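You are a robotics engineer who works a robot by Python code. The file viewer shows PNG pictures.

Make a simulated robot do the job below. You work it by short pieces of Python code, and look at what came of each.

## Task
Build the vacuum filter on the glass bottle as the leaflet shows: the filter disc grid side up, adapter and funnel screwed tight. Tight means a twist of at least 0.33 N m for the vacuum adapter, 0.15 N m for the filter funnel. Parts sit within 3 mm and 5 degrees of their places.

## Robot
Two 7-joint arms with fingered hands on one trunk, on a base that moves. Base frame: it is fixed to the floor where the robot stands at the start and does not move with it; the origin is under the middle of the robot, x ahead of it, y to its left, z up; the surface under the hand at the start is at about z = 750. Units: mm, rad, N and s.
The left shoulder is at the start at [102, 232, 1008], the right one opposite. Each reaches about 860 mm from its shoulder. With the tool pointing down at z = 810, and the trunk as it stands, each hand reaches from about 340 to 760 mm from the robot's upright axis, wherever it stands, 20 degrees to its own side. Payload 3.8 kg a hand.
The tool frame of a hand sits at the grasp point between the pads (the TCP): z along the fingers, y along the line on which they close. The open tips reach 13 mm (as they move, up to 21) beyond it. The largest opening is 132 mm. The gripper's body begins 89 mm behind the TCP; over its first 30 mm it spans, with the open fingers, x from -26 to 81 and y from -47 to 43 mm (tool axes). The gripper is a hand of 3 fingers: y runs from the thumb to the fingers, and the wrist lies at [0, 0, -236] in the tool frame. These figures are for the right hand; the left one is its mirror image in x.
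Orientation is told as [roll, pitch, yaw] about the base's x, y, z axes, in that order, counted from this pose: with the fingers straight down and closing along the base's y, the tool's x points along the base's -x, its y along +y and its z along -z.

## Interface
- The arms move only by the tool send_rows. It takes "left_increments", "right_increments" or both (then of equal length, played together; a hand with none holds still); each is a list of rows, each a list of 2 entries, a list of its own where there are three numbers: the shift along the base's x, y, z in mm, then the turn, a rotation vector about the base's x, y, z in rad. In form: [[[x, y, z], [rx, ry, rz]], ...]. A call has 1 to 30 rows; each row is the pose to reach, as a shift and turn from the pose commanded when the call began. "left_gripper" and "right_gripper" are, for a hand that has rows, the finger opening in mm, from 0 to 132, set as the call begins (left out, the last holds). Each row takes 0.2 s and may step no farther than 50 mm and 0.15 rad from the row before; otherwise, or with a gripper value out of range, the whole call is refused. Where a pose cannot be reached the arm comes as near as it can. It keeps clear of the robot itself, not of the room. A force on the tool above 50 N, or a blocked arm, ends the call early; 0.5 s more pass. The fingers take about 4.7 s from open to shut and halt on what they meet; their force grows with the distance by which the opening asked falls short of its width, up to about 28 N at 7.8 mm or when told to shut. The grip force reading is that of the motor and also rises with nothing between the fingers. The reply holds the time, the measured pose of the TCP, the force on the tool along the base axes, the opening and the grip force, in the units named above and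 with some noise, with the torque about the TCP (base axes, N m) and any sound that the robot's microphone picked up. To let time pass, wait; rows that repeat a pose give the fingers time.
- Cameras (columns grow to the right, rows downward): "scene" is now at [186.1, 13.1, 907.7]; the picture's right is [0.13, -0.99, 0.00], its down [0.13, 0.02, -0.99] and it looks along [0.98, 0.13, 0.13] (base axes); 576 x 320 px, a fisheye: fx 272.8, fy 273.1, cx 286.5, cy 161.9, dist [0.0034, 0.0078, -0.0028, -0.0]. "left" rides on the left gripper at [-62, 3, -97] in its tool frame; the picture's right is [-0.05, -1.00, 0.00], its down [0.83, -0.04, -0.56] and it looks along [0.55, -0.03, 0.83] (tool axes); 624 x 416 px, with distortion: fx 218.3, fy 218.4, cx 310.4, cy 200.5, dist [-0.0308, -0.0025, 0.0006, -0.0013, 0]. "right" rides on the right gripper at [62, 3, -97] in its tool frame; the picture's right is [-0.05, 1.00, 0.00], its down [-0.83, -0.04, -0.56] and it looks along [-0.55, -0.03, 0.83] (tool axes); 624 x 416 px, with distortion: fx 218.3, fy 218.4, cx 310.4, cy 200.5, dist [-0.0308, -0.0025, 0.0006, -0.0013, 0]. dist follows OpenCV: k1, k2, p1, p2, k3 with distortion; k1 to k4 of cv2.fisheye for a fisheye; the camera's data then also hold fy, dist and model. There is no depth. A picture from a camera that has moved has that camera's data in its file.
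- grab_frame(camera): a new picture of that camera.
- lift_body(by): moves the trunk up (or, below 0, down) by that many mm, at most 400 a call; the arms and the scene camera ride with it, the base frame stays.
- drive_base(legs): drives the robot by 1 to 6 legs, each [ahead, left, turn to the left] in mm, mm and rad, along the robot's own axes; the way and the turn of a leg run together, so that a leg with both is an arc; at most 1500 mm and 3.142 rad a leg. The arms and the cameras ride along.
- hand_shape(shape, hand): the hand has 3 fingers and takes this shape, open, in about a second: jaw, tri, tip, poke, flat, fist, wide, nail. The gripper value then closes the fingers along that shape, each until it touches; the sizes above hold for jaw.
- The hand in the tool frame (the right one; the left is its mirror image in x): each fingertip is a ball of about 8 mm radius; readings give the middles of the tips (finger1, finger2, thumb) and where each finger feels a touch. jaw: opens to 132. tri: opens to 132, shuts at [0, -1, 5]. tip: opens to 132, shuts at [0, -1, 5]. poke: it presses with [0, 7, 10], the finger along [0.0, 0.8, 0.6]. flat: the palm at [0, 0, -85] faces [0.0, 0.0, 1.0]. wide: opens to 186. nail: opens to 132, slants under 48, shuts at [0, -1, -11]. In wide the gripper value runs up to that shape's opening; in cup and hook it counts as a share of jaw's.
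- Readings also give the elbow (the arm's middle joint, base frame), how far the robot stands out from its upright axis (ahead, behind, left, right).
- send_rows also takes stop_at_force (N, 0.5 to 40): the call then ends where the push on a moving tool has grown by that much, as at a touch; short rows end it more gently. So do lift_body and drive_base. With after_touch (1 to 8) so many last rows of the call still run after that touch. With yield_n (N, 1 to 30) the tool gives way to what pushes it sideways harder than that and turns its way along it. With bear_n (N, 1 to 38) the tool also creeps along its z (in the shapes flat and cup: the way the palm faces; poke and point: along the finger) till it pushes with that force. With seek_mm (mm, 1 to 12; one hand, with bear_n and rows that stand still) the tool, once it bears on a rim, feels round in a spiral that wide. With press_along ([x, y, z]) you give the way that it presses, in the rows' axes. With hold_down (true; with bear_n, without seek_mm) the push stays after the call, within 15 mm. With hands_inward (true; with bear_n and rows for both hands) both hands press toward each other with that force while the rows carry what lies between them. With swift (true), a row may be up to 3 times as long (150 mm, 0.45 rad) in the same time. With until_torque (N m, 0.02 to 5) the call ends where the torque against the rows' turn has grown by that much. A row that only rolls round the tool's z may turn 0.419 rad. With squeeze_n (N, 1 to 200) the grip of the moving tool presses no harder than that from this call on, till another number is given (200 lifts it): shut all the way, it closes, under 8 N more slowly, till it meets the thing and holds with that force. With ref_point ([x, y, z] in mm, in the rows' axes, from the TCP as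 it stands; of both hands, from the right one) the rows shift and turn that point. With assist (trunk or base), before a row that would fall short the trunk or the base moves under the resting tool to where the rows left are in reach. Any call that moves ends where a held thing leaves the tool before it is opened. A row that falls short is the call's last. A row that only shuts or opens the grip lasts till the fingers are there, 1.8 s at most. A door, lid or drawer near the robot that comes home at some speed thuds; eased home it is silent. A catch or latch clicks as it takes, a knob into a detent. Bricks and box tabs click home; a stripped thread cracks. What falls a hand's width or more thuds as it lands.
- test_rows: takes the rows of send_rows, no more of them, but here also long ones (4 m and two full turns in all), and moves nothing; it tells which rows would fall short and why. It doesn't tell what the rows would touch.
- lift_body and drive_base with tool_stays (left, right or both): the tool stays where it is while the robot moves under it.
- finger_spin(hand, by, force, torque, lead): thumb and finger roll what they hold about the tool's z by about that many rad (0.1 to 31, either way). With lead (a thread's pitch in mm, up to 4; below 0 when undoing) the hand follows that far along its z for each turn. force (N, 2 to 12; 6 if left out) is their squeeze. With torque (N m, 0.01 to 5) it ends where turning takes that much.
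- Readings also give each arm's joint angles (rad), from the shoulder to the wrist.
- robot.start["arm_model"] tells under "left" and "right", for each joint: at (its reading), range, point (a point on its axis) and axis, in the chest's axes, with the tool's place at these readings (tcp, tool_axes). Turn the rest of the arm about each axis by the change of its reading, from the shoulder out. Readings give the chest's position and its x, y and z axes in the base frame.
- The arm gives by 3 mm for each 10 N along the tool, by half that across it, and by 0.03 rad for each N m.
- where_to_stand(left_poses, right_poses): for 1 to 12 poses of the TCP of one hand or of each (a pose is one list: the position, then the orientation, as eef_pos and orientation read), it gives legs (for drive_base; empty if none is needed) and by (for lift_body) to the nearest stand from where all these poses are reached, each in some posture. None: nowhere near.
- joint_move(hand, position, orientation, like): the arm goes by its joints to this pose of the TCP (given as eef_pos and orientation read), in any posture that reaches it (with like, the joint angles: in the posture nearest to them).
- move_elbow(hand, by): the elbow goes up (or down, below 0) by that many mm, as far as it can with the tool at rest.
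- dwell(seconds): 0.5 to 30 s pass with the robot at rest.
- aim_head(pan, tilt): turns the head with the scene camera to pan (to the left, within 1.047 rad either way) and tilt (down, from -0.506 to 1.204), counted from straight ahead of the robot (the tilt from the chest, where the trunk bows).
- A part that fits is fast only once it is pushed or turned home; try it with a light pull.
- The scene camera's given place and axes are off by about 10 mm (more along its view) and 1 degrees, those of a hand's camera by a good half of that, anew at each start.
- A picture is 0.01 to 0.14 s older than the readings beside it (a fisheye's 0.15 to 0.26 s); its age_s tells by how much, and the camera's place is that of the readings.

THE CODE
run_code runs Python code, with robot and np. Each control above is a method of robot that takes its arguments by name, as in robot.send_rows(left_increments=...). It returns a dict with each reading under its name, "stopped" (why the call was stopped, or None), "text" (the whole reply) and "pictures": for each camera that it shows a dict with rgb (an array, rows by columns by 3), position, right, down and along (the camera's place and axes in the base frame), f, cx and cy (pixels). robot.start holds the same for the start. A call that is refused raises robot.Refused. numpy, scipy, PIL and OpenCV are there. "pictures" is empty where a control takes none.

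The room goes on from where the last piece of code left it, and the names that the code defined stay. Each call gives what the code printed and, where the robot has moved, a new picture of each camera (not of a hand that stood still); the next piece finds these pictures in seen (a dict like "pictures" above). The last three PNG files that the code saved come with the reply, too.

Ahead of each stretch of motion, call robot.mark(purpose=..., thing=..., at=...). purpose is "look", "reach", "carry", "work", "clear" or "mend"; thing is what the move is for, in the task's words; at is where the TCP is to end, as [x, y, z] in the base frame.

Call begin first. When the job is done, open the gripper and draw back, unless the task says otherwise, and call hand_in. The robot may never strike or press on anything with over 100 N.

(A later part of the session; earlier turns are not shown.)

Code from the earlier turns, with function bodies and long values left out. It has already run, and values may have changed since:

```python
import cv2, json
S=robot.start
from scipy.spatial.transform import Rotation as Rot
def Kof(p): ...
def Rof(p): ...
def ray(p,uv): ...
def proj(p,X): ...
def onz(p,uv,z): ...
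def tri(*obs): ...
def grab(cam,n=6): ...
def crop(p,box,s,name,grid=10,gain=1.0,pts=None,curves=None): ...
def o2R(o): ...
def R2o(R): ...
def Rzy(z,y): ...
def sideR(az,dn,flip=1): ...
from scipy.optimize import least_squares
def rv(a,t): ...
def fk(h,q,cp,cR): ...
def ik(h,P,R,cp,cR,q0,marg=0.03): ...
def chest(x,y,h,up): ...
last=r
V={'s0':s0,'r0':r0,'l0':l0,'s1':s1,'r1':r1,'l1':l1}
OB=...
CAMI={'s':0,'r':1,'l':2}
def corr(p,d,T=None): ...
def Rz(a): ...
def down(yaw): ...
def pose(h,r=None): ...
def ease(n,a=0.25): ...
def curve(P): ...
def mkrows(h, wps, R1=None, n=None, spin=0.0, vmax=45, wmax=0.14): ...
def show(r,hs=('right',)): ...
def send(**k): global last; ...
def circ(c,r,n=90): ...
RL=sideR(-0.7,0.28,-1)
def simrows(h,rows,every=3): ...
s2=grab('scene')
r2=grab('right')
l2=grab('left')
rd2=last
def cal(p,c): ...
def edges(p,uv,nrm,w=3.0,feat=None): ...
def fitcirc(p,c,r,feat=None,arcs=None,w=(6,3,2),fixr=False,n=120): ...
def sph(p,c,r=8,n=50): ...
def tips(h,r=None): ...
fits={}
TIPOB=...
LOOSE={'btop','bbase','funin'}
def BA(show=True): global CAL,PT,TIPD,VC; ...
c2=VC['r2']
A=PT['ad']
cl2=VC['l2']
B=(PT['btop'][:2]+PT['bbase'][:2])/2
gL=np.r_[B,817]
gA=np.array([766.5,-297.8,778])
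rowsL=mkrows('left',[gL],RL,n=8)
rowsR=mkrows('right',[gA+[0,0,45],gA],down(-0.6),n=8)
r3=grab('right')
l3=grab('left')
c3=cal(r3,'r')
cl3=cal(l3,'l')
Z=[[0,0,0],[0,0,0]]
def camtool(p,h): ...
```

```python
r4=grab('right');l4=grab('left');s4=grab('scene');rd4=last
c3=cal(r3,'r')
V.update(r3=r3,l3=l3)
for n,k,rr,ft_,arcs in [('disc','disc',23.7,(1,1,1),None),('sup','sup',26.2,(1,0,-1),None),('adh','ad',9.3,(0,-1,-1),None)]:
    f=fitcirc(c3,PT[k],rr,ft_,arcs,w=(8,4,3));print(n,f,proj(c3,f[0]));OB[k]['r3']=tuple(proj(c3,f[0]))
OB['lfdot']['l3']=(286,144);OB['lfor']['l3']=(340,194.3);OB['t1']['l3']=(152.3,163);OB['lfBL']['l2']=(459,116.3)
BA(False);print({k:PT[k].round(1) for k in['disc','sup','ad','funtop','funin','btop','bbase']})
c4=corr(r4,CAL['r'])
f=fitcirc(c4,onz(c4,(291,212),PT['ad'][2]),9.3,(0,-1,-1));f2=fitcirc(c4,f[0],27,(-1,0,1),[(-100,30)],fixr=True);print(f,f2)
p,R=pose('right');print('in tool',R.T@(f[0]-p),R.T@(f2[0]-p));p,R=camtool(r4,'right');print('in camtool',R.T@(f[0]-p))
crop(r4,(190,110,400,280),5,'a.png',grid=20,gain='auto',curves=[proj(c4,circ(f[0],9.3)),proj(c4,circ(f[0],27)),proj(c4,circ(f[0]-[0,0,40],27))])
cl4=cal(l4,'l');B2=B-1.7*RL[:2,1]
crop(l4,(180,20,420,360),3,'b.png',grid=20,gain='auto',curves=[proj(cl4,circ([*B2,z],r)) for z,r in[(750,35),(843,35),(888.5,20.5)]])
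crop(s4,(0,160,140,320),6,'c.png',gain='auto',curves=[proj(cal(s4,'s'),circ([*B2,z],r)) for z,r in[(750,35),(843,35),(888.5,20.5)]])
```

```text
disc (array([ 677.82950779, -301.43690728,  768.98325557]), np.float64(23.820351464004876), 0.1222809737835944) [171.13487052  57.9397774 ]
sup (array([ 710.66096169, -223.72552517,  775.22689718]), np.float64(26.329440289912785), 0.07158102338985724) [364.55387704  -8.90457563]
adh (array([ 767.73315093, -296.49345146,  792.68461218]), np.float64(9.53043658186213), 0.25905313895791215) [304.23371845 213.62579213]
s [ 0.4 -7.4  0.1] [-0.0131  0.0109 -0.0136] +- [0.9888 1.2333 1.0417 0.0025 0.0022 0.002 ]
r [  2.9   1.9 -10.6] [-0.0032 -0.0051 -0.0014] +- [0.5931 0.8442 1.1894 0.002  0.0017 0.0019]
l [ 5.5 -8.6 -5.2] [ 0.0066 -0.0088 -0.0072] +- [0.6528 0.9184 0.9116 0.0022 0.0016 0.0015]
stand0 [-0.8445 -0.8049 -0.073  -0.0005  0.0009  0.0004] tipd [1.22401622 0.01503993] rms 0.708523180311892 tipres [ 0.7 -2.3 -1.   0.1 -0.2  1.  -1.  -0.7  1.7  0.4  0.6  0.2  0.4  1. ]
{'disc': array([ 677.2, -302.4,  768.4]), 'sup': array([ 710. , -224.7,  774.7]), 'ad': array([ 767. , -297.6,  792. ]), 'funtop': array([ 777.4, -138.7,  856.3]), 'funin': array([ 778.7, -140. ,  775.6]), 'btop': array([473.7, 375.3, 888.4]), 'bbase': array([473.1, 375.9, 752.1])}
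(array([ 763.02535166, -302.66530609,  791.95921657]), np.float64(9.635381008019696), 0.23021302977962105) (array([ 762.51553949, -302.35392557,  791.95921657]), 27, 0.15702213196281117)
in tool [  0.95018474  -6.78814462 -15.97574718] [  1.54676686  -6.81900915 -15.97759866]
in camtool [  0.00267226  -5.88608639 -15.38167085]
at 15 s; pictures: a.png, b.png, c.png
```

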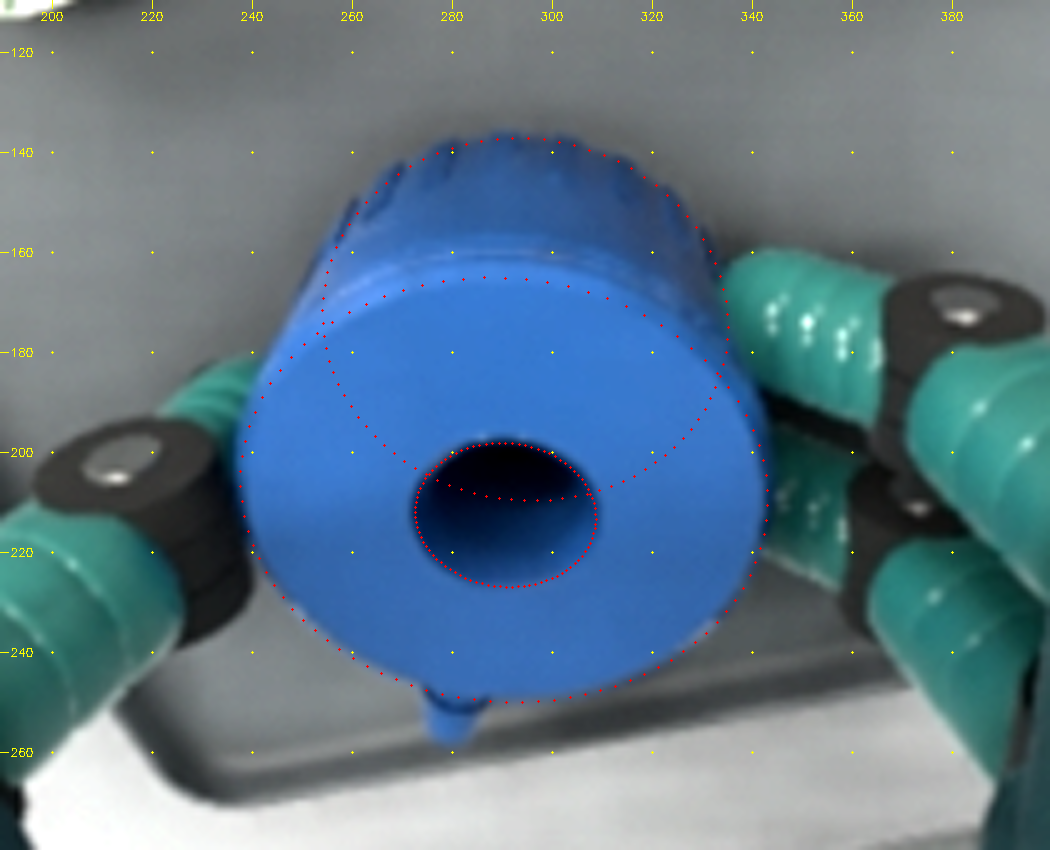

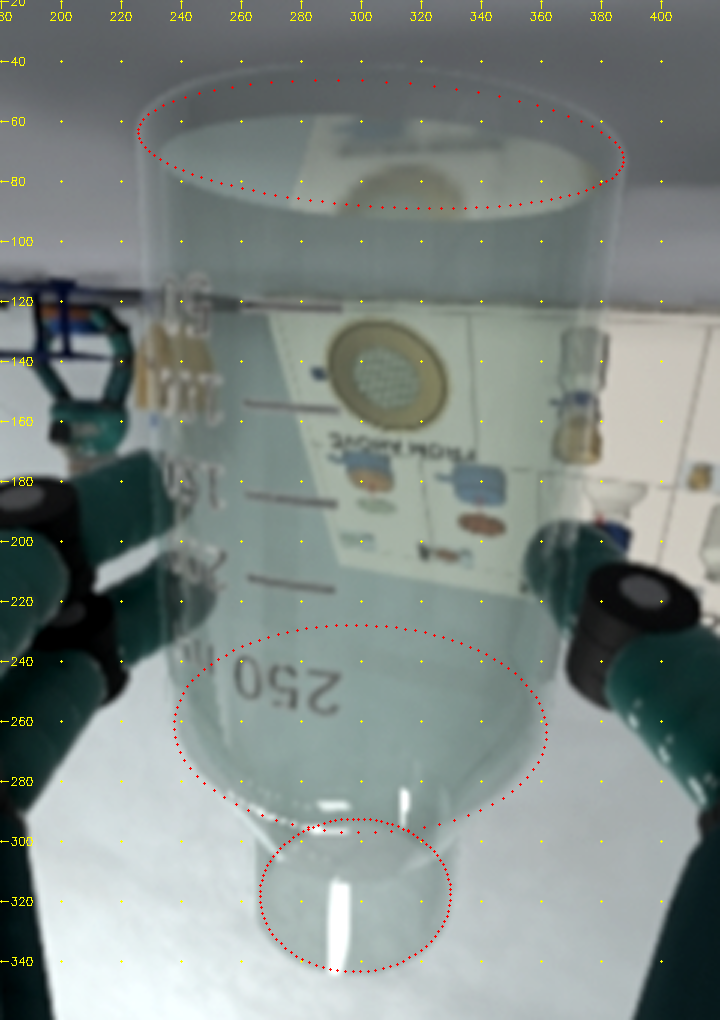

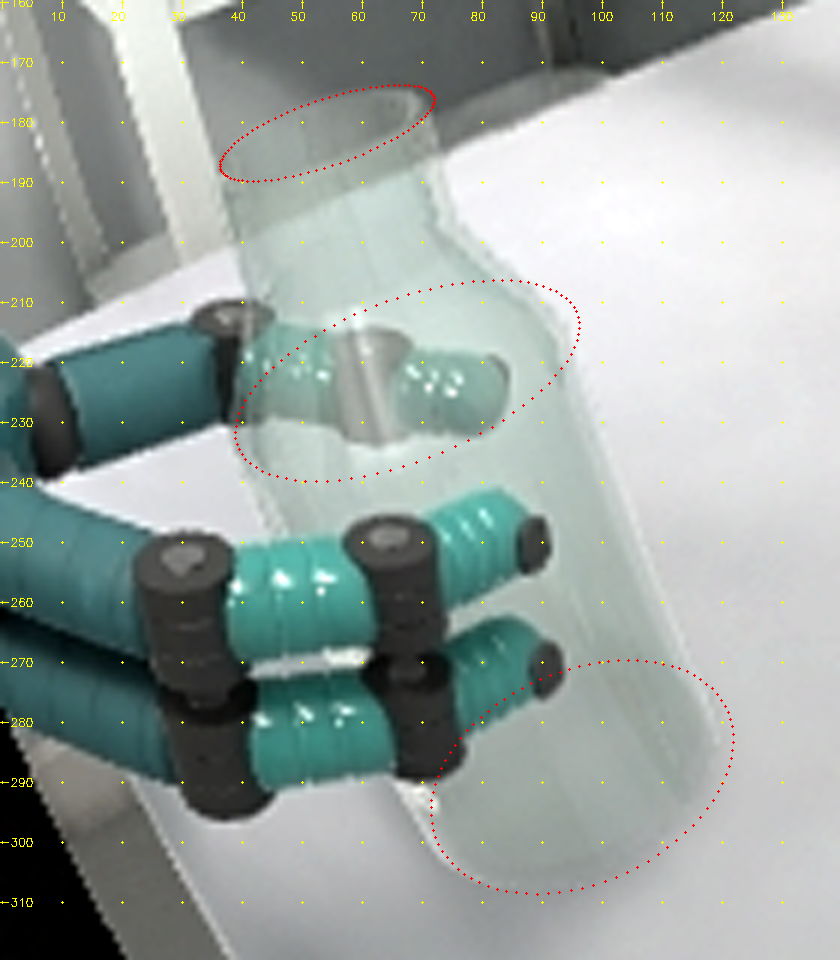

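```python
B=np.array([474.5,376.8]);offA=np.array([0.5,-6.2,0])
def chain(h,wps,yaw0,yaw1,n,t0=0.1,a=0.2,ar=0.1):
    p0,Ra=pose(h);P=curve([p0]+list(wps))(ease(n,a))-p0
    k=int(round(t0*n));s=np.r_[np.zeros(k),ease(n-k,ar)]
    rest=Rot.from_matrix(down(yaw1)@(Rz(yaw1-yaw0)@Ra).T).as_rotvec()
    Rs=[Rot.from_rotvec(rest*x)*Rot.from_rotvec([0,0,(yaw1-yaw0)*x]) for x in s]
    print('max step',np.linalg.norm(np.diff(np.r_[[[0,0,0]],P],axis=0),axis=1).max().round(1),round(max((b*a.inv()).magnitude() for a,b in zip([Rot.identity()]+Rs,Rs)),3))
    return [[p.tolist(),R.as_rotvec().tolist()] for p,R in zip(P,Rs)]
yaw=3.1
T=np.r_[B,930]-down(yaw)@offA
rows=chain('right',[[767,-297,850],[735,-225,935],[530,255,960],T],-0.6,yaw,30,t0=0.1,ar=0.08)
print(robot.test_rows(right_increments=rows)['text']);simrows('right',rows,3)
```

```text
max step 33.8 0.147
right hand would fall short: row 26, 27, 28 (row 26: joint 5, 7 at its end (1 is at the shoulder); short by 2.0 mm and 0.297 rad; another posture of the arm reaches the last pose; with assist the robot looks for a place from which the rows are in reach)
right fingertips at the last pose, as now bent (base frame): [[483.0, 346.0, 926.0], [459.0, 349.0, 925.0], [474.0, 409.0, 926.0]]
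0 [ 768. -298.  782.] [ 1.52  1.49 -1.43  1.17  1.82 -1.23 -0.71] 0.0 elbow [ 486. -343. 1111.] wrist [ 767. -298. 1019.]
3 [ 767. -297.  835.] [ 1.61  1.55 -1.4   1.21  1.81 -1.34 -0.75] 0.0 elbow [ 478. -348. 1132.] wrist [ 766. -297. 1071.]
6 [ 750. -258.  916.] [ 1.75  1.62 -1.34  1.37  1.78 -1.52 -1.01] 0.0 elbow [ 465. -354. 1161.] wrist [ 749. -258. 1153.]
9 [ 711. -170.  942.] [ 1.82  1.6  -1.29  1.64  1.78 -1.58 -1.14] 0.0 elbow [ 470. -348. 1170.] wrist [ 711. -171. 1179.]
12 [672. -76. 950.] [ 1.88  1.48 -1.25  1.82  1.79 -1.6  -1.27] 0.0 elbow [ 497. -319. 1169.] wrist [ 672.  -77. 1187.]
15 [633.  17. 955.] [ 1.94  1.28 -1.23  1.89  1.79 -1.63 -1.42] 0.0 elbow [ 534. -265. 1167.] wrist [ 633.   16. 1192.]
18 [594. 111. 958.] [ 2.01  1.02 -1.22  1.86  1.78 -1.65 -1.62] 0.0 elbow [ 564. -186. 1165.] wrist [ 594.  110. 1195.]
21 [553. 204. 960.] [ 2.07  0.74 -1.22  1.74  1.76 -1.66 -1.9 ] 0.0 elbow [ 572.  -94. 1163.] wrist [ 553.  203. 1196.]
24 [511. 295. 955.] [ 2.14  0.45 -1.23  1.52  1.72 -1.66 -2.26] 0.0 elbow [ 552.    0. 1160.] wrist [ 511.  295. 1191.]
27 [481. 355. 935.] [ 2.16  0.24 -1.25  1.32  1.68 -1.64 -2.7 ] 0.0 elbow [ 523.   60. 1148.] wrist [ 482.  355. 1172.]
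29 [474. 371. 930.] [ 2.16  0.19 -1.25  1.26  1.67 -1.63 -2.87] 0.0 elbow [ 513.   75. 1145.] wrist [ 474.  371. 1166.]
at 15 s; pictures: scene
```

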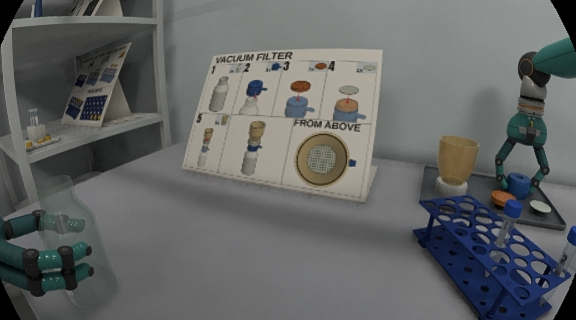

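```python
for yaw in (2.9,2.75,2.6,2.4):
    T=np.r_[B,930]-down(yaw)@offA
    rows=chain('right',[[767,-297,850],[735,-225,935],[530,255,960],T],-0.6,yaw,30,t0=0.1,ar=0.1)
    print(yaw,robot.test_rows(right_increments=rows)['text'].split('\n')[0])
    p0,Ra=pose('right')
    ex=rows[1::2]+[[(np.r_[B,897]-down(y)@offA-p0).tolist(),Rot.from_matrix(down(y)@Ra.T).as_rotvec().tolist()] for y in np.linspace(yaw,-2.7,15)]
    print('   ',robot.test_rows(right_increments=ex)['text'].split('\n')[0])
```

```text
max step 33.9 0.141
2.9 right hand would fall short: row 27, 28, 29, 30 (row 27: joint 5, 7 at its end (1 is at the shoulder); short by 3.0 mm and 0.349 rad; another posture of the arm reaches the last pose; with assist the robot looks for a place from which the rows are in reach)
    right hand would fall short: row 14, 15, 16 (row 14: joint 5, 7 at its end (1 is at the shoulder); short by 2.0 mm and 0.227 rad; another posture of the arm reaches the last pose; with assist the robot looks for a place from which the rows are in reach)
max step 33.9 0.135
2.75 right hand would fall short: row 28, 29, 30 (row 28: joint 5, 7 at its end (1 is at the shoulder); short by 2.0 mm and 0.367 rad; another posture of the arm reaches the last pose; with assist the robot looks for a place from which the rows are in reach)
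    right hand would fall short: row 14, 15, 16, 17 (row 14: joint 5, 7 at its end (1 is at the shoulder); short by 3.0 mm and 0.367 rad; another posture of the arm reaches the last pose; with assist the robot looks for a place from which the rows are in reach)
max step 33.9 0.129
2.6 right hand would fall short: row 29, 30 (row 29: joint 5, 7 at its end (1 is at the shoulder); short by 2.0 mm and 0.436 rad; another posture of the arm reaches the last pose; with assist the robot looks for a place from which the rows are in reach)
    right hand would fall short: row 15, 16, 17 (row 15: joint 5, 7 at its end (1 is at the shoulder); short by 2.0 mm and 0.419 rad; another posture of the arm reaches the last pose; with assist the robot looks for a place from which the rows are in reach)
max step 34.0 0.121
2.4 every row is in reach
    every row is in reach
at 15 s; pictures: scene
```

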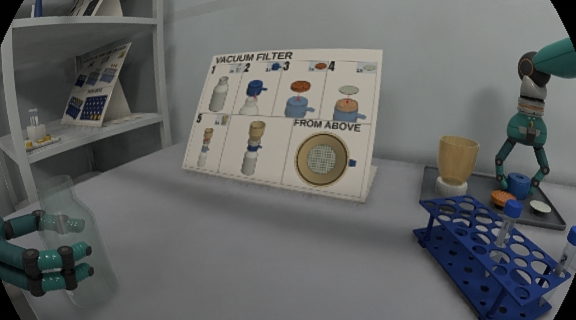

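```python
def unwrap(rows):
    prev=np.zeros(3);out=[]
    for d,w in rows:
        w=np.array(w,float);a=np.linalg.norm(w)
        if a>1e-9: w=min([w/a*(a+2*np.pi*k) for k in(-2,-1,0,1)],key=lambda c:np.linalg.norm(c-prev))
        prev=w;out.append([list(map(float,d)),w.tolist()])
    return out
for yaw in (3.1,3.0):
    T=np.r_[B,930]-down(yaw)@offA
    rows=unwrap(chain('right',[[767,-297,850],[735,-225,935],[530,255,960],T],-0.6,yaw,30,t0=0.1,ar=0.08))
    print(yaw,robot.test_rows(right_increments=rows)['text'].split('\n')[0])
    p0,Ra=pose('right')
    ex=unwrap(rows[1::2]+[[(np.r_[B,897]-down(y)@offA-p0).tolist(),Rot.from_matrix(down(y)@Ra.T).as_rotvec().tolist()] for y in np.linspace(yaw,-2.7,15)])
    print('   ',robot.test_rows(right_increments=ex)['text'].split('\n')[0])
```

```text
max step 33.8 0.147
3.1 every row is in reach
    every row is in reach
max step 33.9 0.143
3.0 every row is in reach
    every row is in reach
at 15 s; pictures: scene
```

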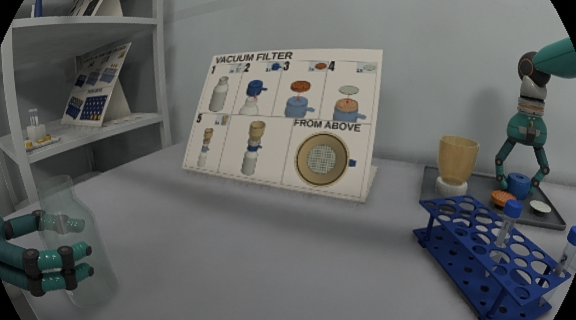

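```python
yaw=3.0;T=np.r_[B,927]-down(yaw)@offA
rows=unwrap(chain('right',[[767,-297,850],[735,-225,935],[530,255,960],T],-0.6,yaw,30,t0=0.1,ar=0.08))
robot.mark(purpose="carry",thing="vacuum adapter",at=T.tolist())
send(right_increments=rows);print(T)
r5=grab('right');l5=grab('left');s5=grab('scene');rd5=last
print(last['chest position'],last['left_eef_pos']);a,b=camtool(r5,'right');print(a,R2o(b))
def held(p,off,z): 
    a,b=camtool(p,'right');return a+b@np.r_[off[:2],z]
cs=lambda c:[proj(c,circ([*B,z],r)) for z,r in[(843,34.3),(888.4,20.5)]]+[proj(c,circ(held(r5,[0.2,-5.9],z),27)) for z in(-15.4,24)]
crop(r5,(190,100,400,280),5,'a.png',grid=20,gain='auto',curves=cs(cal(r5,'r')))
crop(l5,(220,270,380,400),6,'b.png',grid=20,gain='auto',curves=cs(cal(l5,'l')))
crop(s5,(0,90,120,250),6,'c.png',gain='auto',curves=cs(cal(s5,'s')))
```

```text
max step 33.9 0.143
t 19.3 stopped: stopped in row 21 (right hand): the held thing left the tool; the commanded pose is now the measured one
  right [579.6, 144.7, 959.2] [0.003, 0.005, 1.703] F [-0.7, -0.6, 0.1] T [0.03, 0.01, 0.02] gap 12.0 grip 0.1 
    tips [[11.7, 10.1, 3.9], [-12.2, 7.6, 5.5], [-0.7, -16.9, 2.1]] q [2.056, 0.925, -1.255, 1.829, 1.789, -1.635, -1.641]
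  | left_touch: [[-11.5, 33.3, 4.1], [11.1, 30.4, 4.2], [0.7, -35.1, 1.4]]
  | right joints allow a turn about the tool's z of: [4.712, -1.396]
  | heard: thud, thud
  | stopped in row 21 (right hand): the held thing left the tool; the commanded pose is now the measured one
[473.1300597  370.73260653 927.        ]
[147.8, 99.6, 1094.8] [475.0, 375.8, 818.2]
[579.06963808 144.1332903  960.59258441] [0.0023531  0.00183365 1.70478328]
at 20 s; pictures: scene, right, a.png, b.png, c.png
```

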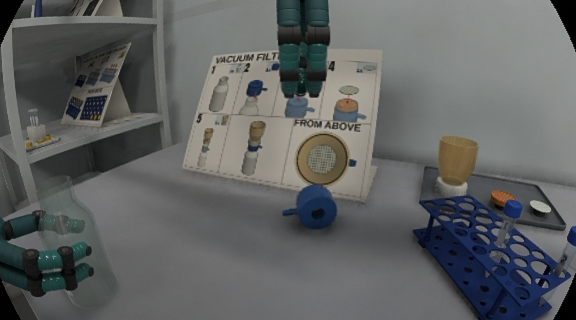

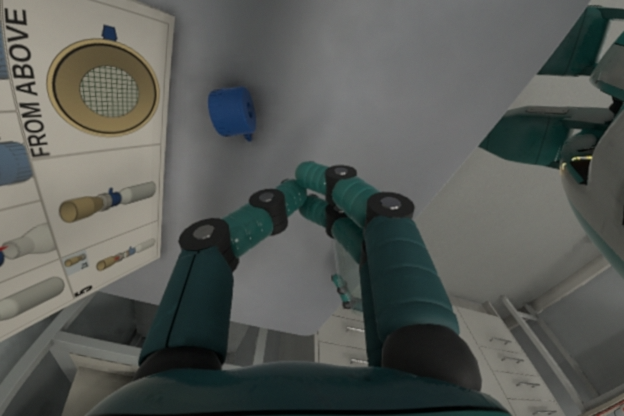

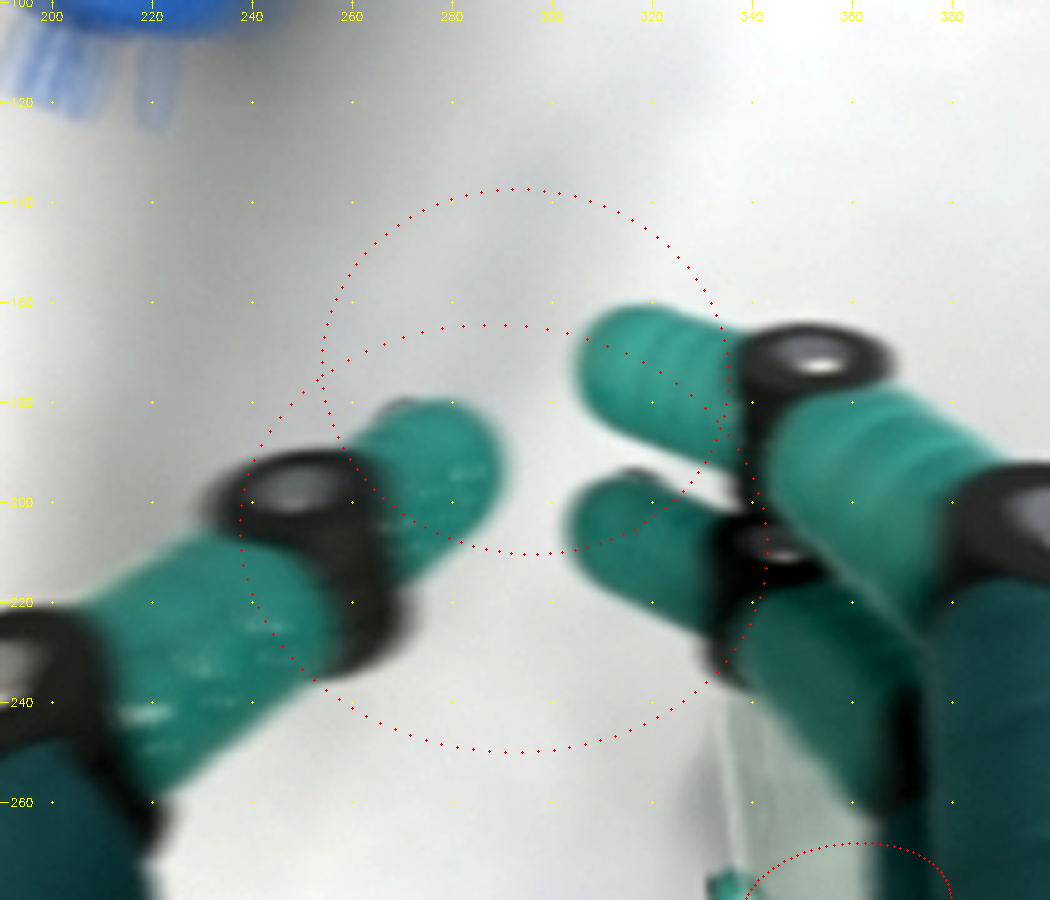

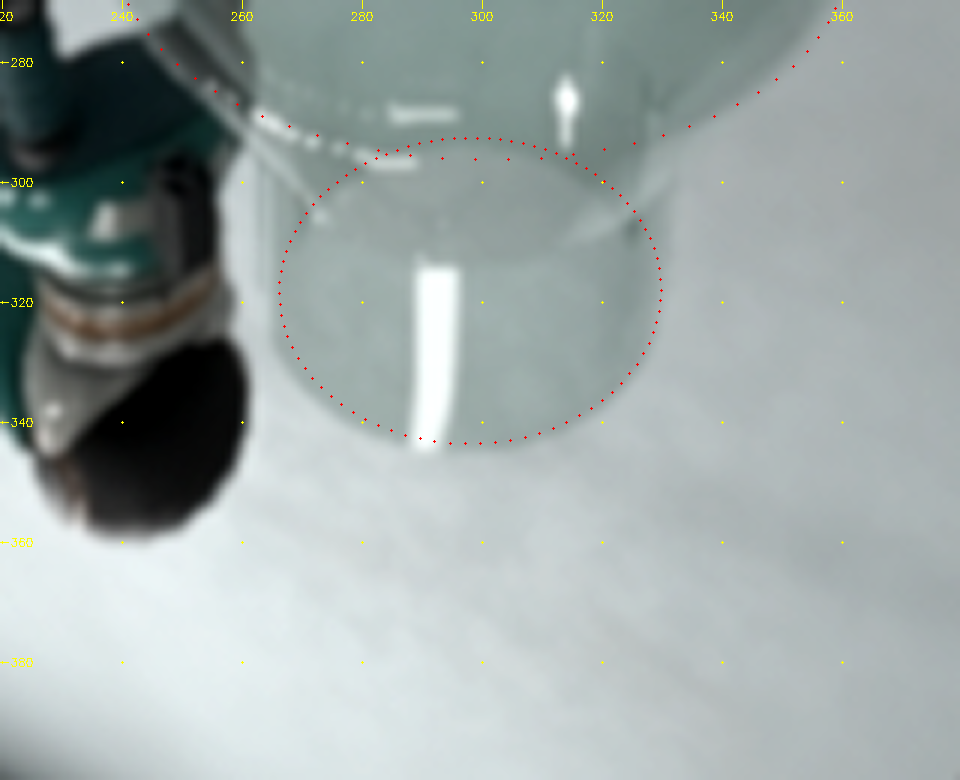

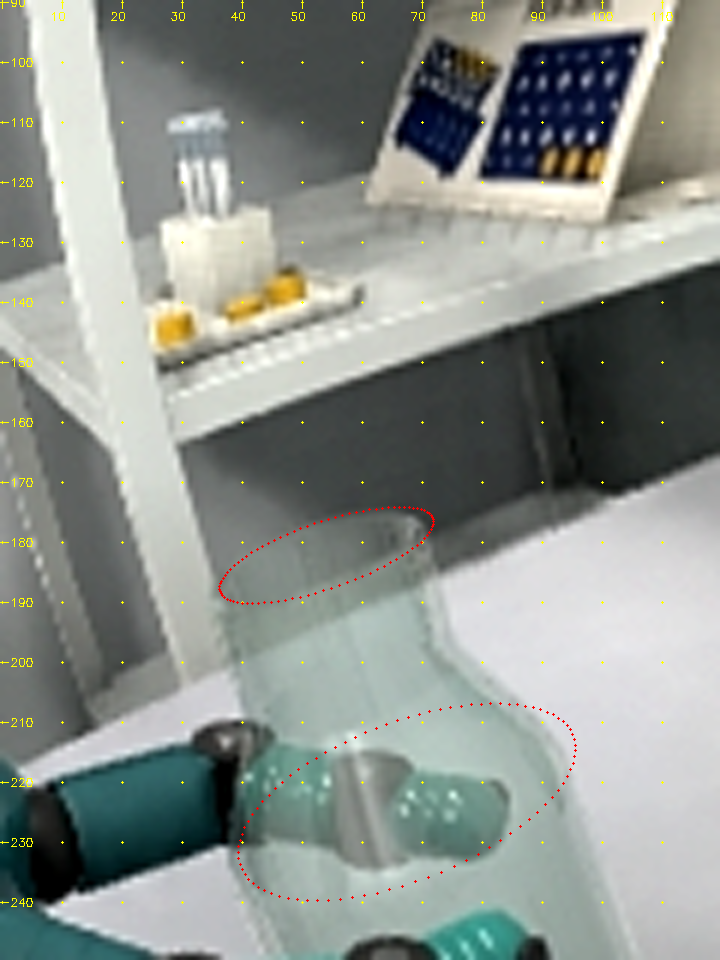

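```python
import time
r5=grab('right');s5=grab('scene');l5=grab('left')
time.sleep(1.0)
r5b=grab('right')
print(np.abs(r5b['rgb'][70:160,190:280].astype(int)-r5['rgb'][70:160,190:280]).max())
r5=r5b
crop(r5,(180,60,290,165),9,'a.png',gain='auto')
crop(s5,(265,170,360,245),11,'b.png',gain='auto')
crop(l5,(0,0,624,416),2,'c.png',grid=20,gain='auto')
```

```text
4
at 20 s; pictures: a.png, b.png, c.png
```

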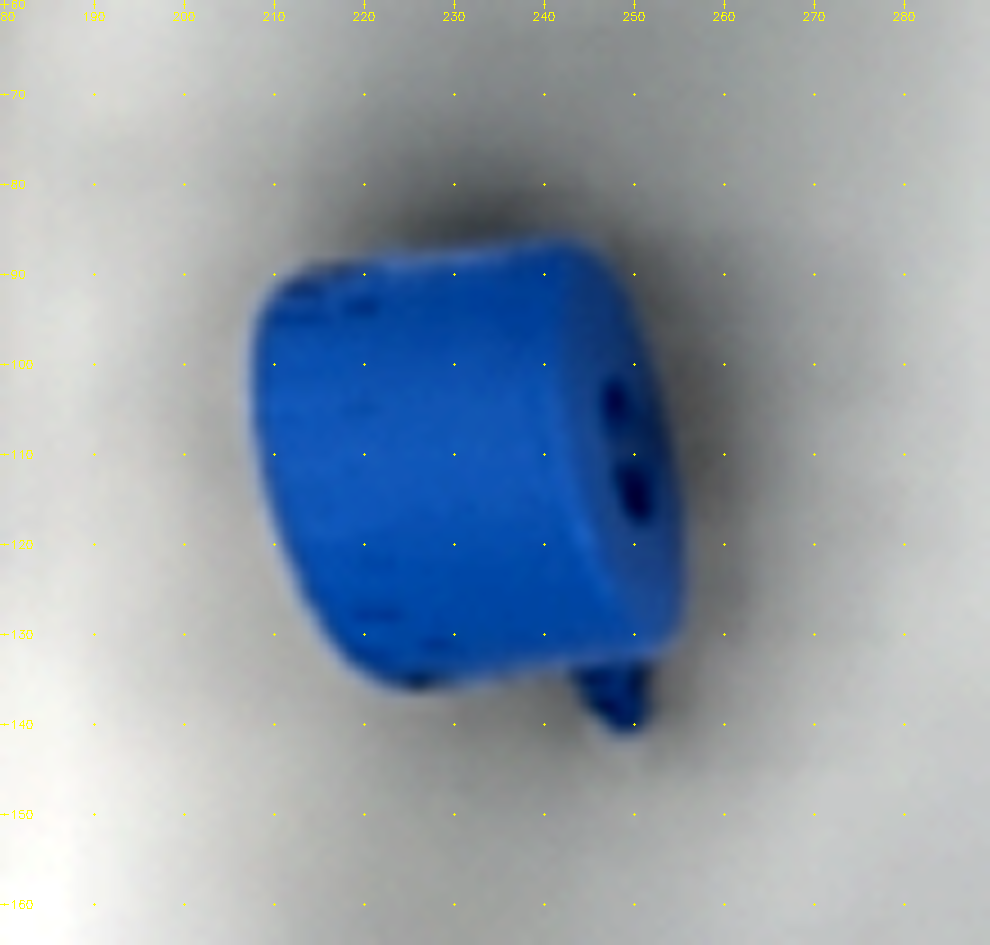

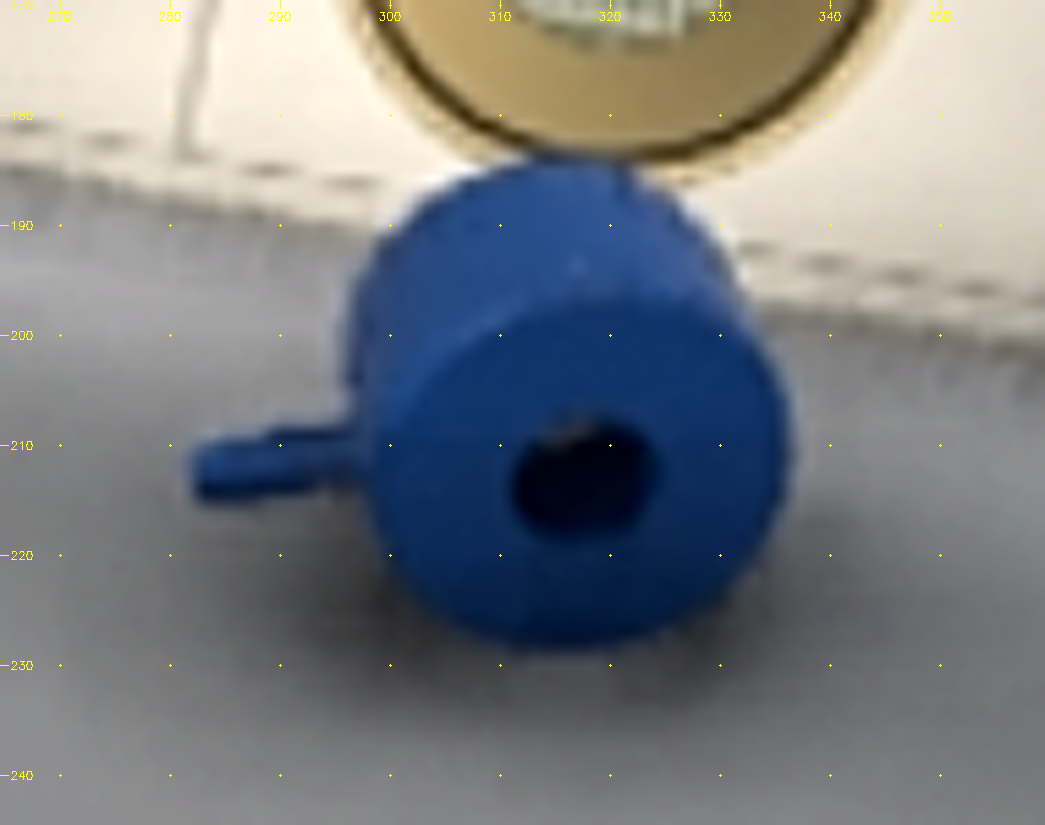

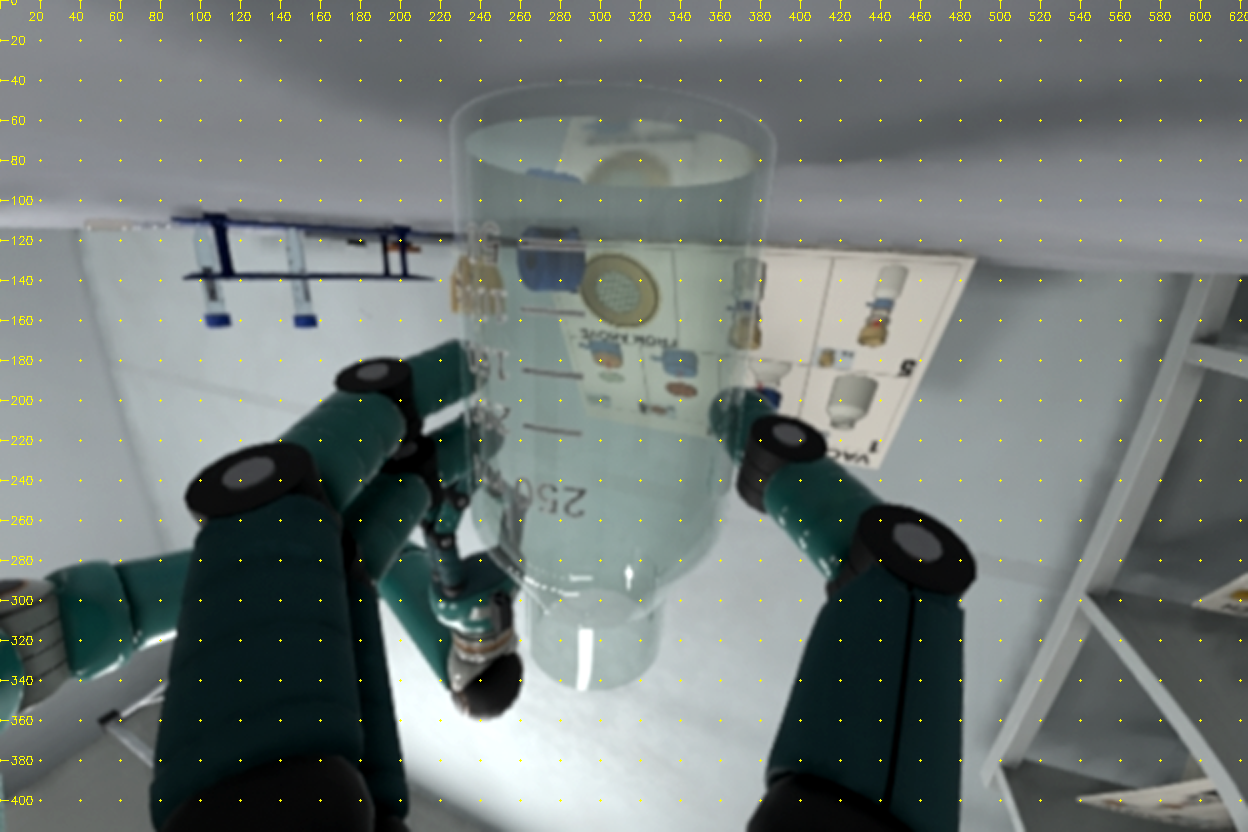

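```python
def ring(c,ax,r,n=72):
    ax=np.array(ax,float)/np.linalg.norm(ax);ref=[1,0,0] if abs(ax[2])>0.7 else [0,0,1]
    v=np.cross(ax,ref);v/=np.linalg.norm(v);u=np.cross(v,ax);a=np.linspace(0,2*np.pi,n,endpoint=False)
    return np.array(c)+r*(np.outer(np.cos(a),u)+np.outer(np.sin(a),v))
def hull(p,X):
    uv=proj(p,X);return uv[cv2.convexHull(uv.astype(np.float32),returnPoints=False).ravel()]
def resample(H,n=100):
    Hc=np.r_[H,H[:1]];L=np.r_[0,np.cumsum(np.linalg.norm(np.diff(Hc,axis=0),axis=1))];s=np.linspace(0,L[-1],n,endpoint=False)
    uv=np.c_[np.interp(s,L,Hc[:,0]),np.interp(s,L,Hc[:,1])];tg=np.roll(uv,-1,0)-np.roll(uv,1,0);nr=np.c_[tg[:,1],-tg[:,0]];nr/=np.linalg.norm(nr,axis=1)[:,None]
    return uv,nr*np.sign(((uv-uv.mean(0))*nr).sum(1))[:,None]
def sdist(H,E):
    e=np.roll(H,-1,0)-H;nr=np.c_[e[:,1],-e[:,0]];nr/=np.linalg.norm(nr,axis=1)[:,None]+1e-12;nr*=np.sign(((H-H.mean(0))*nr).sum(1))[:,None]
    return ((E[:,None,:]-H[None])*nr[None]).sum(2).max(1)
def fitsil(model,x,cams,feat,ws=(8,4,2.5,2),masks=None,xs=None):
    x=np.array(x,float)
    for w in ws:
        Es=[]
        for i,c in enumerate(cams):
            uv,nr=resample(hull(c,model(x)));E,ok,st=edges(c,uv,nr,w,feat)
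            if masks and masks[i]: ok&=masks[i](E)
            Es.append(E[ok])
        s=least_squares(lambda y:np.concatenate([sdist(hull(c,model(y)),E) for c,E in zip(cams,Es)]),x,loss='cauchy',f_scale=0.5,x_scale=xs or 1.0);x=s.x
    return x,np.median(np.abs(s.fun))
c5=cal(r5,'r');cs5=cal(s5,'s')
print(tri((c5,(249,109.5)),(cs5,(318,213))),tri((c5,(249,137.5)),(cs5,(283,212.5))))
def lying(x):
    ax=np.array([np.cos(x[3]),np.sin(x[3]),0]);c=x[:3];return np.r_[ring(c,ax,x[4]),ring(c+x[5]*ax,ax,x[4])]
x,e=fitsil(lying,[*tri((c5,(249,109.5)),(cs5,(318,213)))[0],0.1,27,40],[c5,cs5],(-1,0,1),xs=[1,1,1,.03,1,1]);print(x,e);xl=x
crop(r5,(180,60,290,165),7,'a.png',gain='auto',curves=[proj(c5,lying(x))])
crop(s5,(265,170,360,245),8,'b.png',gain='auto',curves=[proj(cs5,lying(x))])
```

```text
(array([648.8, 130.1, 781.1]), [array([ 0.6, -5.1]), array([-4.1, -1.3])]) (array([653.8, 173.7, 774.9]), [array([-0. ,  0.2]), array([0.2, 0.1])])
[653.24189701 125.1440097  777.36204996   0.1695088   27.05029383  38.40854843] 0.3067513604457762
at 20 s; pictures: a.png, b.png
```

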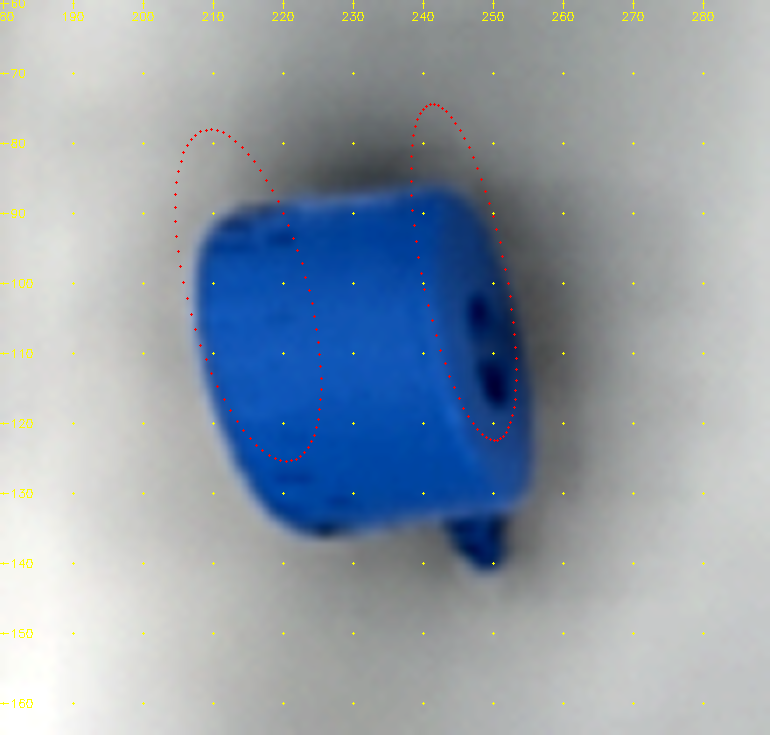

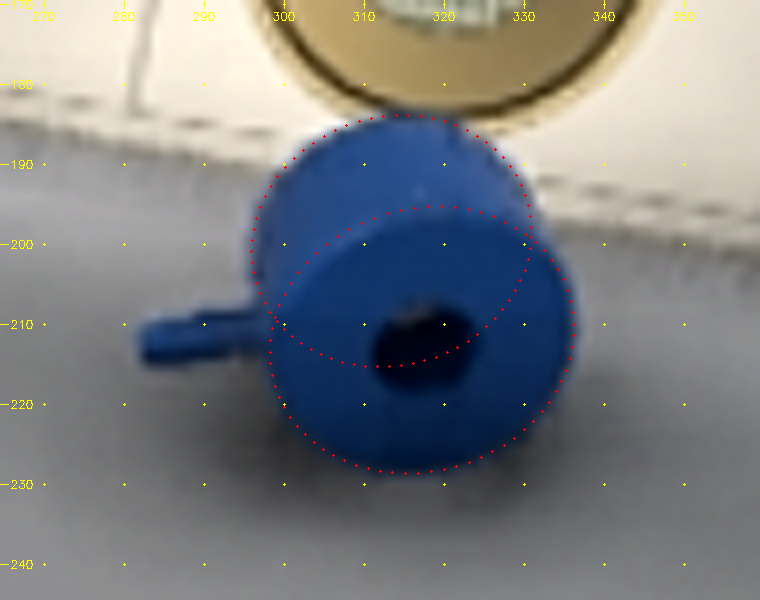

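```python
print(proj(c5,PT['lfdot']),proj(cs5,PT['lfdot']),r5['age_s'],s5['age_s'])
robot.mark(purpose="mend",thing="vacuum adapter",at=list(last['right_eef_pos']))
last=robot.dwell(seconds=2.0);show(last,('left','right'))
r5=grab('right',3);s5=grab('scene',3)
crop(r5,(80,0,290,185),5,'a.png',gain='auto',pts=[proj(cal(r5,'r'),PT[k]) for k in('lfdot','lfBR')])
crop(s5,(255,150,370,245),8,'b.png',gain='auto',pts=[proj(cal(s5,'s'),PT[k]) for k in('lfdot','lfBR')])
```

```text
[110.25585091  31.29172133] [352.14900943 163.19836715] 0.04 0.212
t 22.1 stopped: None
  left [474.9, 375.4, 818.3] [0.005, 1.289, 2.444] F [1.2, 0.2, -0.1] T [-0.03, 0.03, -0.02] gap 59.4 grip 28.0 
    tips [[-12.4, 37.9, 4.7], [11.8, 35.7, 5.5], [0.4, -39.8, 4.3]] q [1.593, 1.604, -2.117, 2.222, 1.393, 0.628, -1.874]
  right [579.7, 144.6, 959.2] [0.003, 0.005, 1.703] F [0.5, -0.5, -0.1] T [0.0, -0.02, -0.04] gap 0.0 grip 2.8 
    tips [[12.1, 2.4, 4.7], [-12.3, 1.8, 4.4], [-0.3, -6.0, 2.3]] q [2.056, 0.923, -1.255, 1.827, 1.789, -1.635, -1.639]
  | left_mean force: [0.04, -0.04, 0.14]
  | left_touch: [[-11.4, 33.1, 4.2], [11.2, 31.0, 3.8], [0.0, -35.7, 0.8]]
  | right_mean force: [-0.19, 0.23, 0.11]
at 22 s; pictures: scene, a.png, b.png
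```

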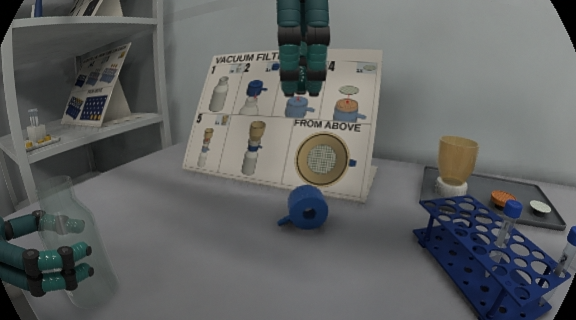

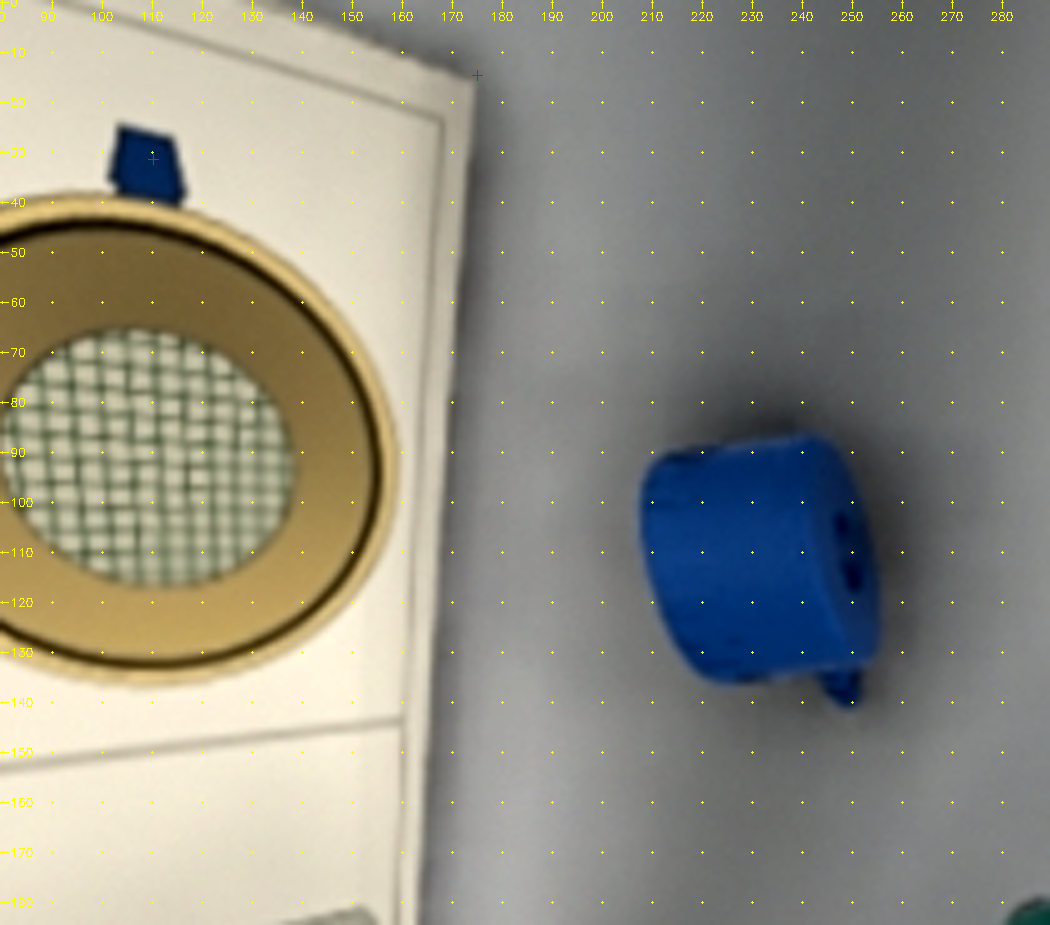

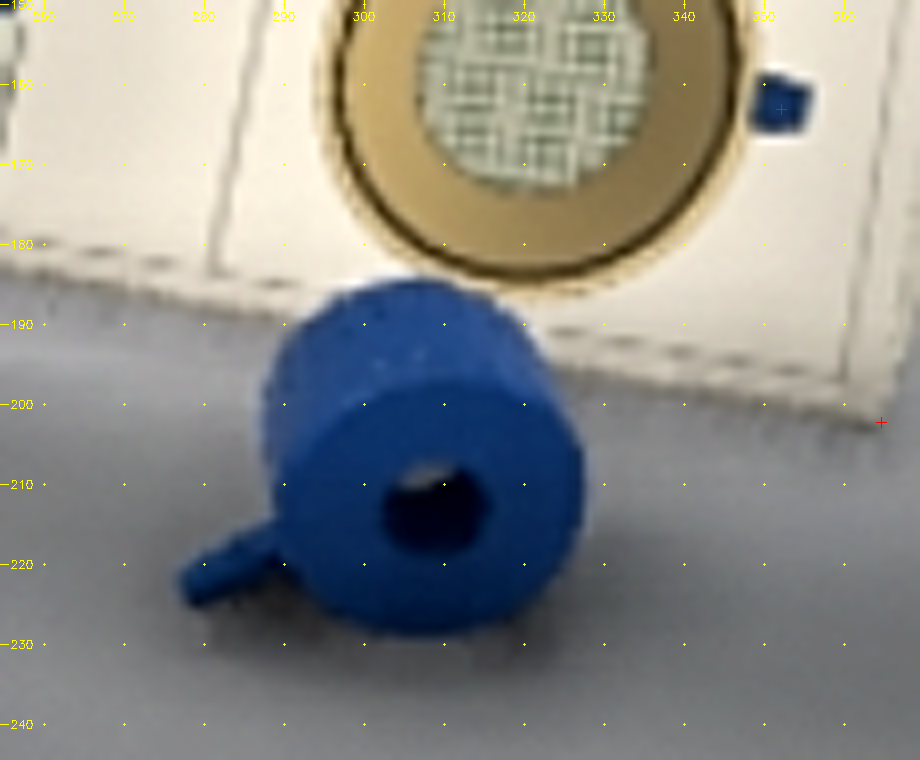

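```python
c5=cal(r5,'r');cs5=cal(s5,'s')
t0=tri((c5,(249,109.5)),(cs5,(309,213)));tb=tri((c5,(249,137.5)),(cs5,(278.5,223)));print(t0,tb)
x,e=fitsil(lying,[*t0[0],0.17,27,40],[c5,cs5],(-1,0,1),xs=[1,1,1,.03,1,1]);print(x,e);xl=x
axl=np.array([np.cos(x[3]),np.sin(x[3]),0]);print('barb along axis',(tb[0]-x[:3])@axl,np.linalg.norm(np.cross(tb[0]-x[:3],axl)))
crop(r5,(180,60,290,165),6,'a.png',gain='auto',curves=[proj(c5,lying(x))])
cp=np.array(last['chest position']);cR=np.array(last['chest axes']).T
G=x[:3]+20*axl
for dn in (0.2,0.3,0.45,0.6,0.78):
    R=sideR(x[3],dn,1)
    for q0 in ([1.2,1.0,-1.0,2.3,0.5,-1.0,0],[1.8,1.2,-1.8,2.3,0.5,-1.0,0]):
        q,e=ik('right',G,R,cp,cR,np.array(q0));pts=fk('right',q,cp,cR)[2];print(dn,q.round(2),round(e,1),pts[3].round(),pts[5].round())
print(pts[1])
```

```text
(array([650.8, 136.8, 777.6]), [array([-0. ,  0.1]), array([0.1, 0. ])]) (array([659.3, 181.2, 753.2]), [array([-0. ,  0.5]), array([0.5, 0.2])])
[651.34672178 137.38568861 777.19582824   0.19820835  27.06795549  38.8994905 ] 0.2067306603380597
barb along axis 16.425171454298294 47.8430980673955
0.2 [ 1.09  0.69 -1.33  1.96 -0.6  -1.56  0.12] 0.0 [ 486. -195.  882.] [444.  96. 824.]
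0.2 [ 1.48  0.69 -1.78  1.96 -0.34 -1.75  0.49] 0.0 [ 548. -146.  966.] [444.  96. 824.]
0.3 [ 1.12  0.7  -1.3   2.   -0.45 -1.57  0.08] 0.0 [ 494. -196.  891.] [450.  97. 847.]
0.3 [ 1.54  0.72 -1.77  2.01 -0.2  -1.71  0.5 ] 0.0 [ 556. -147.  984.] [450.  97. 847.]
0.45 [ 1.18  0.73 -1.26  2.05 -0.22 -1.59  0.05] 0.0 [ 508. -195.  910.] [462.  99. 880.]
0.45 [ 1.6   0.76 -1.73  2.05  0.   -1.63  0.47] 0.0 [ 563. -152. 1007.] [462.  99. 880.]
0.6 [ 1.25  0.76 -1.23  2.07  0.02 -1.59  0.03] 0.0 [ 522. -192.  931.] [480. 103. 911.]
0.6 [ 1.66  0.81 -1.7   2.07  0.21 -1.54  0.44] 0.0 [ 569. -155. 1033.] [480. 103. 911.]
0.78 [ 1.34  0.79 -1.19  2.05  0.31 -1.57 -0.  ] 0.0 [ 537. -189.  957.] [506. 108. 943.]
0.78 [ 1.75  0.85 -1.68  2.05  0.47 -1.41  0.38] 0.0 [ 573. -157. 1063.] [506. 108. 943.]
[ 254.24819181 -117.56395284 1100.32105235]
at 22 s; pictures: a.png
```

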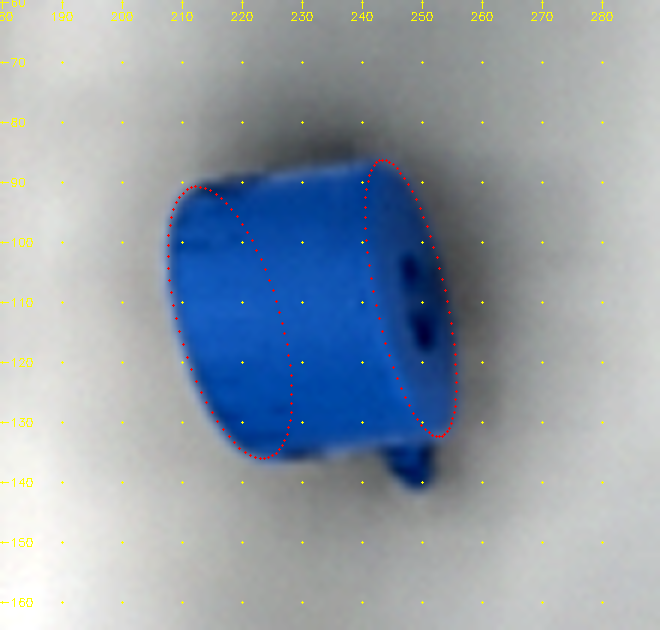

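```python
dn=0.65;RG=sideR(xl[3],dn,-1);G=xl[:3]+19.5*axl;G[2]=777.2;TG=G-4.6*RG[:,2];pre=TG-55*RG[:,2]
rows=unwrap(mkrows('right',[pre-35*RG[:,2]+[0,0,15],pre],RG,spin=1.64))
print(len(rows),TG,pre,robot.test_rows(right_increments=rows)['text']);simrows('right',rows+[[(TG-pose('right')[0]).tolist(),rows[-1][1]]],3)
```

```text
17 [666.87464304 140.50440078 779.98385747] [623.94729515 131.88263872 813.26910978] every row is in reach
right fingertips at the last pose, as now bent (base frame): [[634.0, 131.0, 820.0], [620.0, 128.0, 801.0], [623.0, 137.0, 812.0]]
0 [580. 144. 957.] [ 2.05  0.93 -1.26  1.84  1.77 -1.63 -1.66] 0.0 elbow [ 569. -154. 1170.] wrist [ 577.  144. 1193.]
3 [581. 137. 933.] [ 2.02  0.96 -1.28  1.99  1.61 -1.57 -1.8 ] 0.0 elbow [ 569. -167. 1163.] wrist [ 545.  131. 1167.]
6 [585. 130. 899.] [ 1.99  0.98 -1.38  2.18  1.32 -1.51 -1.99] 0.0 elbow [ 569. -175. 1151.] wrist [ 504.  115. 1121.]
9 [592. 127. 865.] [ 1.96  0.95 -1.53  2.3   0.98 -1.51 -2.15] 0.0 elbow [ 572. -168. 1137.] wrist [ 469.  103. 1065.]
12 [606. 128. 833.] [ 1.95  0.87 -1.75  2.32  0.64 -1.56 -2.32] 0.0 elbow [ 576. -146. 1121.] wrist [ 445.   96. 1003.]
15 [622. 131. 815.] [ 1.95  0.79 -1.9   2.27  0.44 -1.59 -2.44] 0.0 elbow [ 578. -123. 1112.] wrist [440.  95. 961.]
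17 [667. 141. 780.] [ 1.91  0.77 -1.95  2.08  0.37 -1.44 -2.49] 0.0 elbow [ 578. -121. 1096.] wrist [482. 103. 923.]
at 22 s; pictures: scene
```

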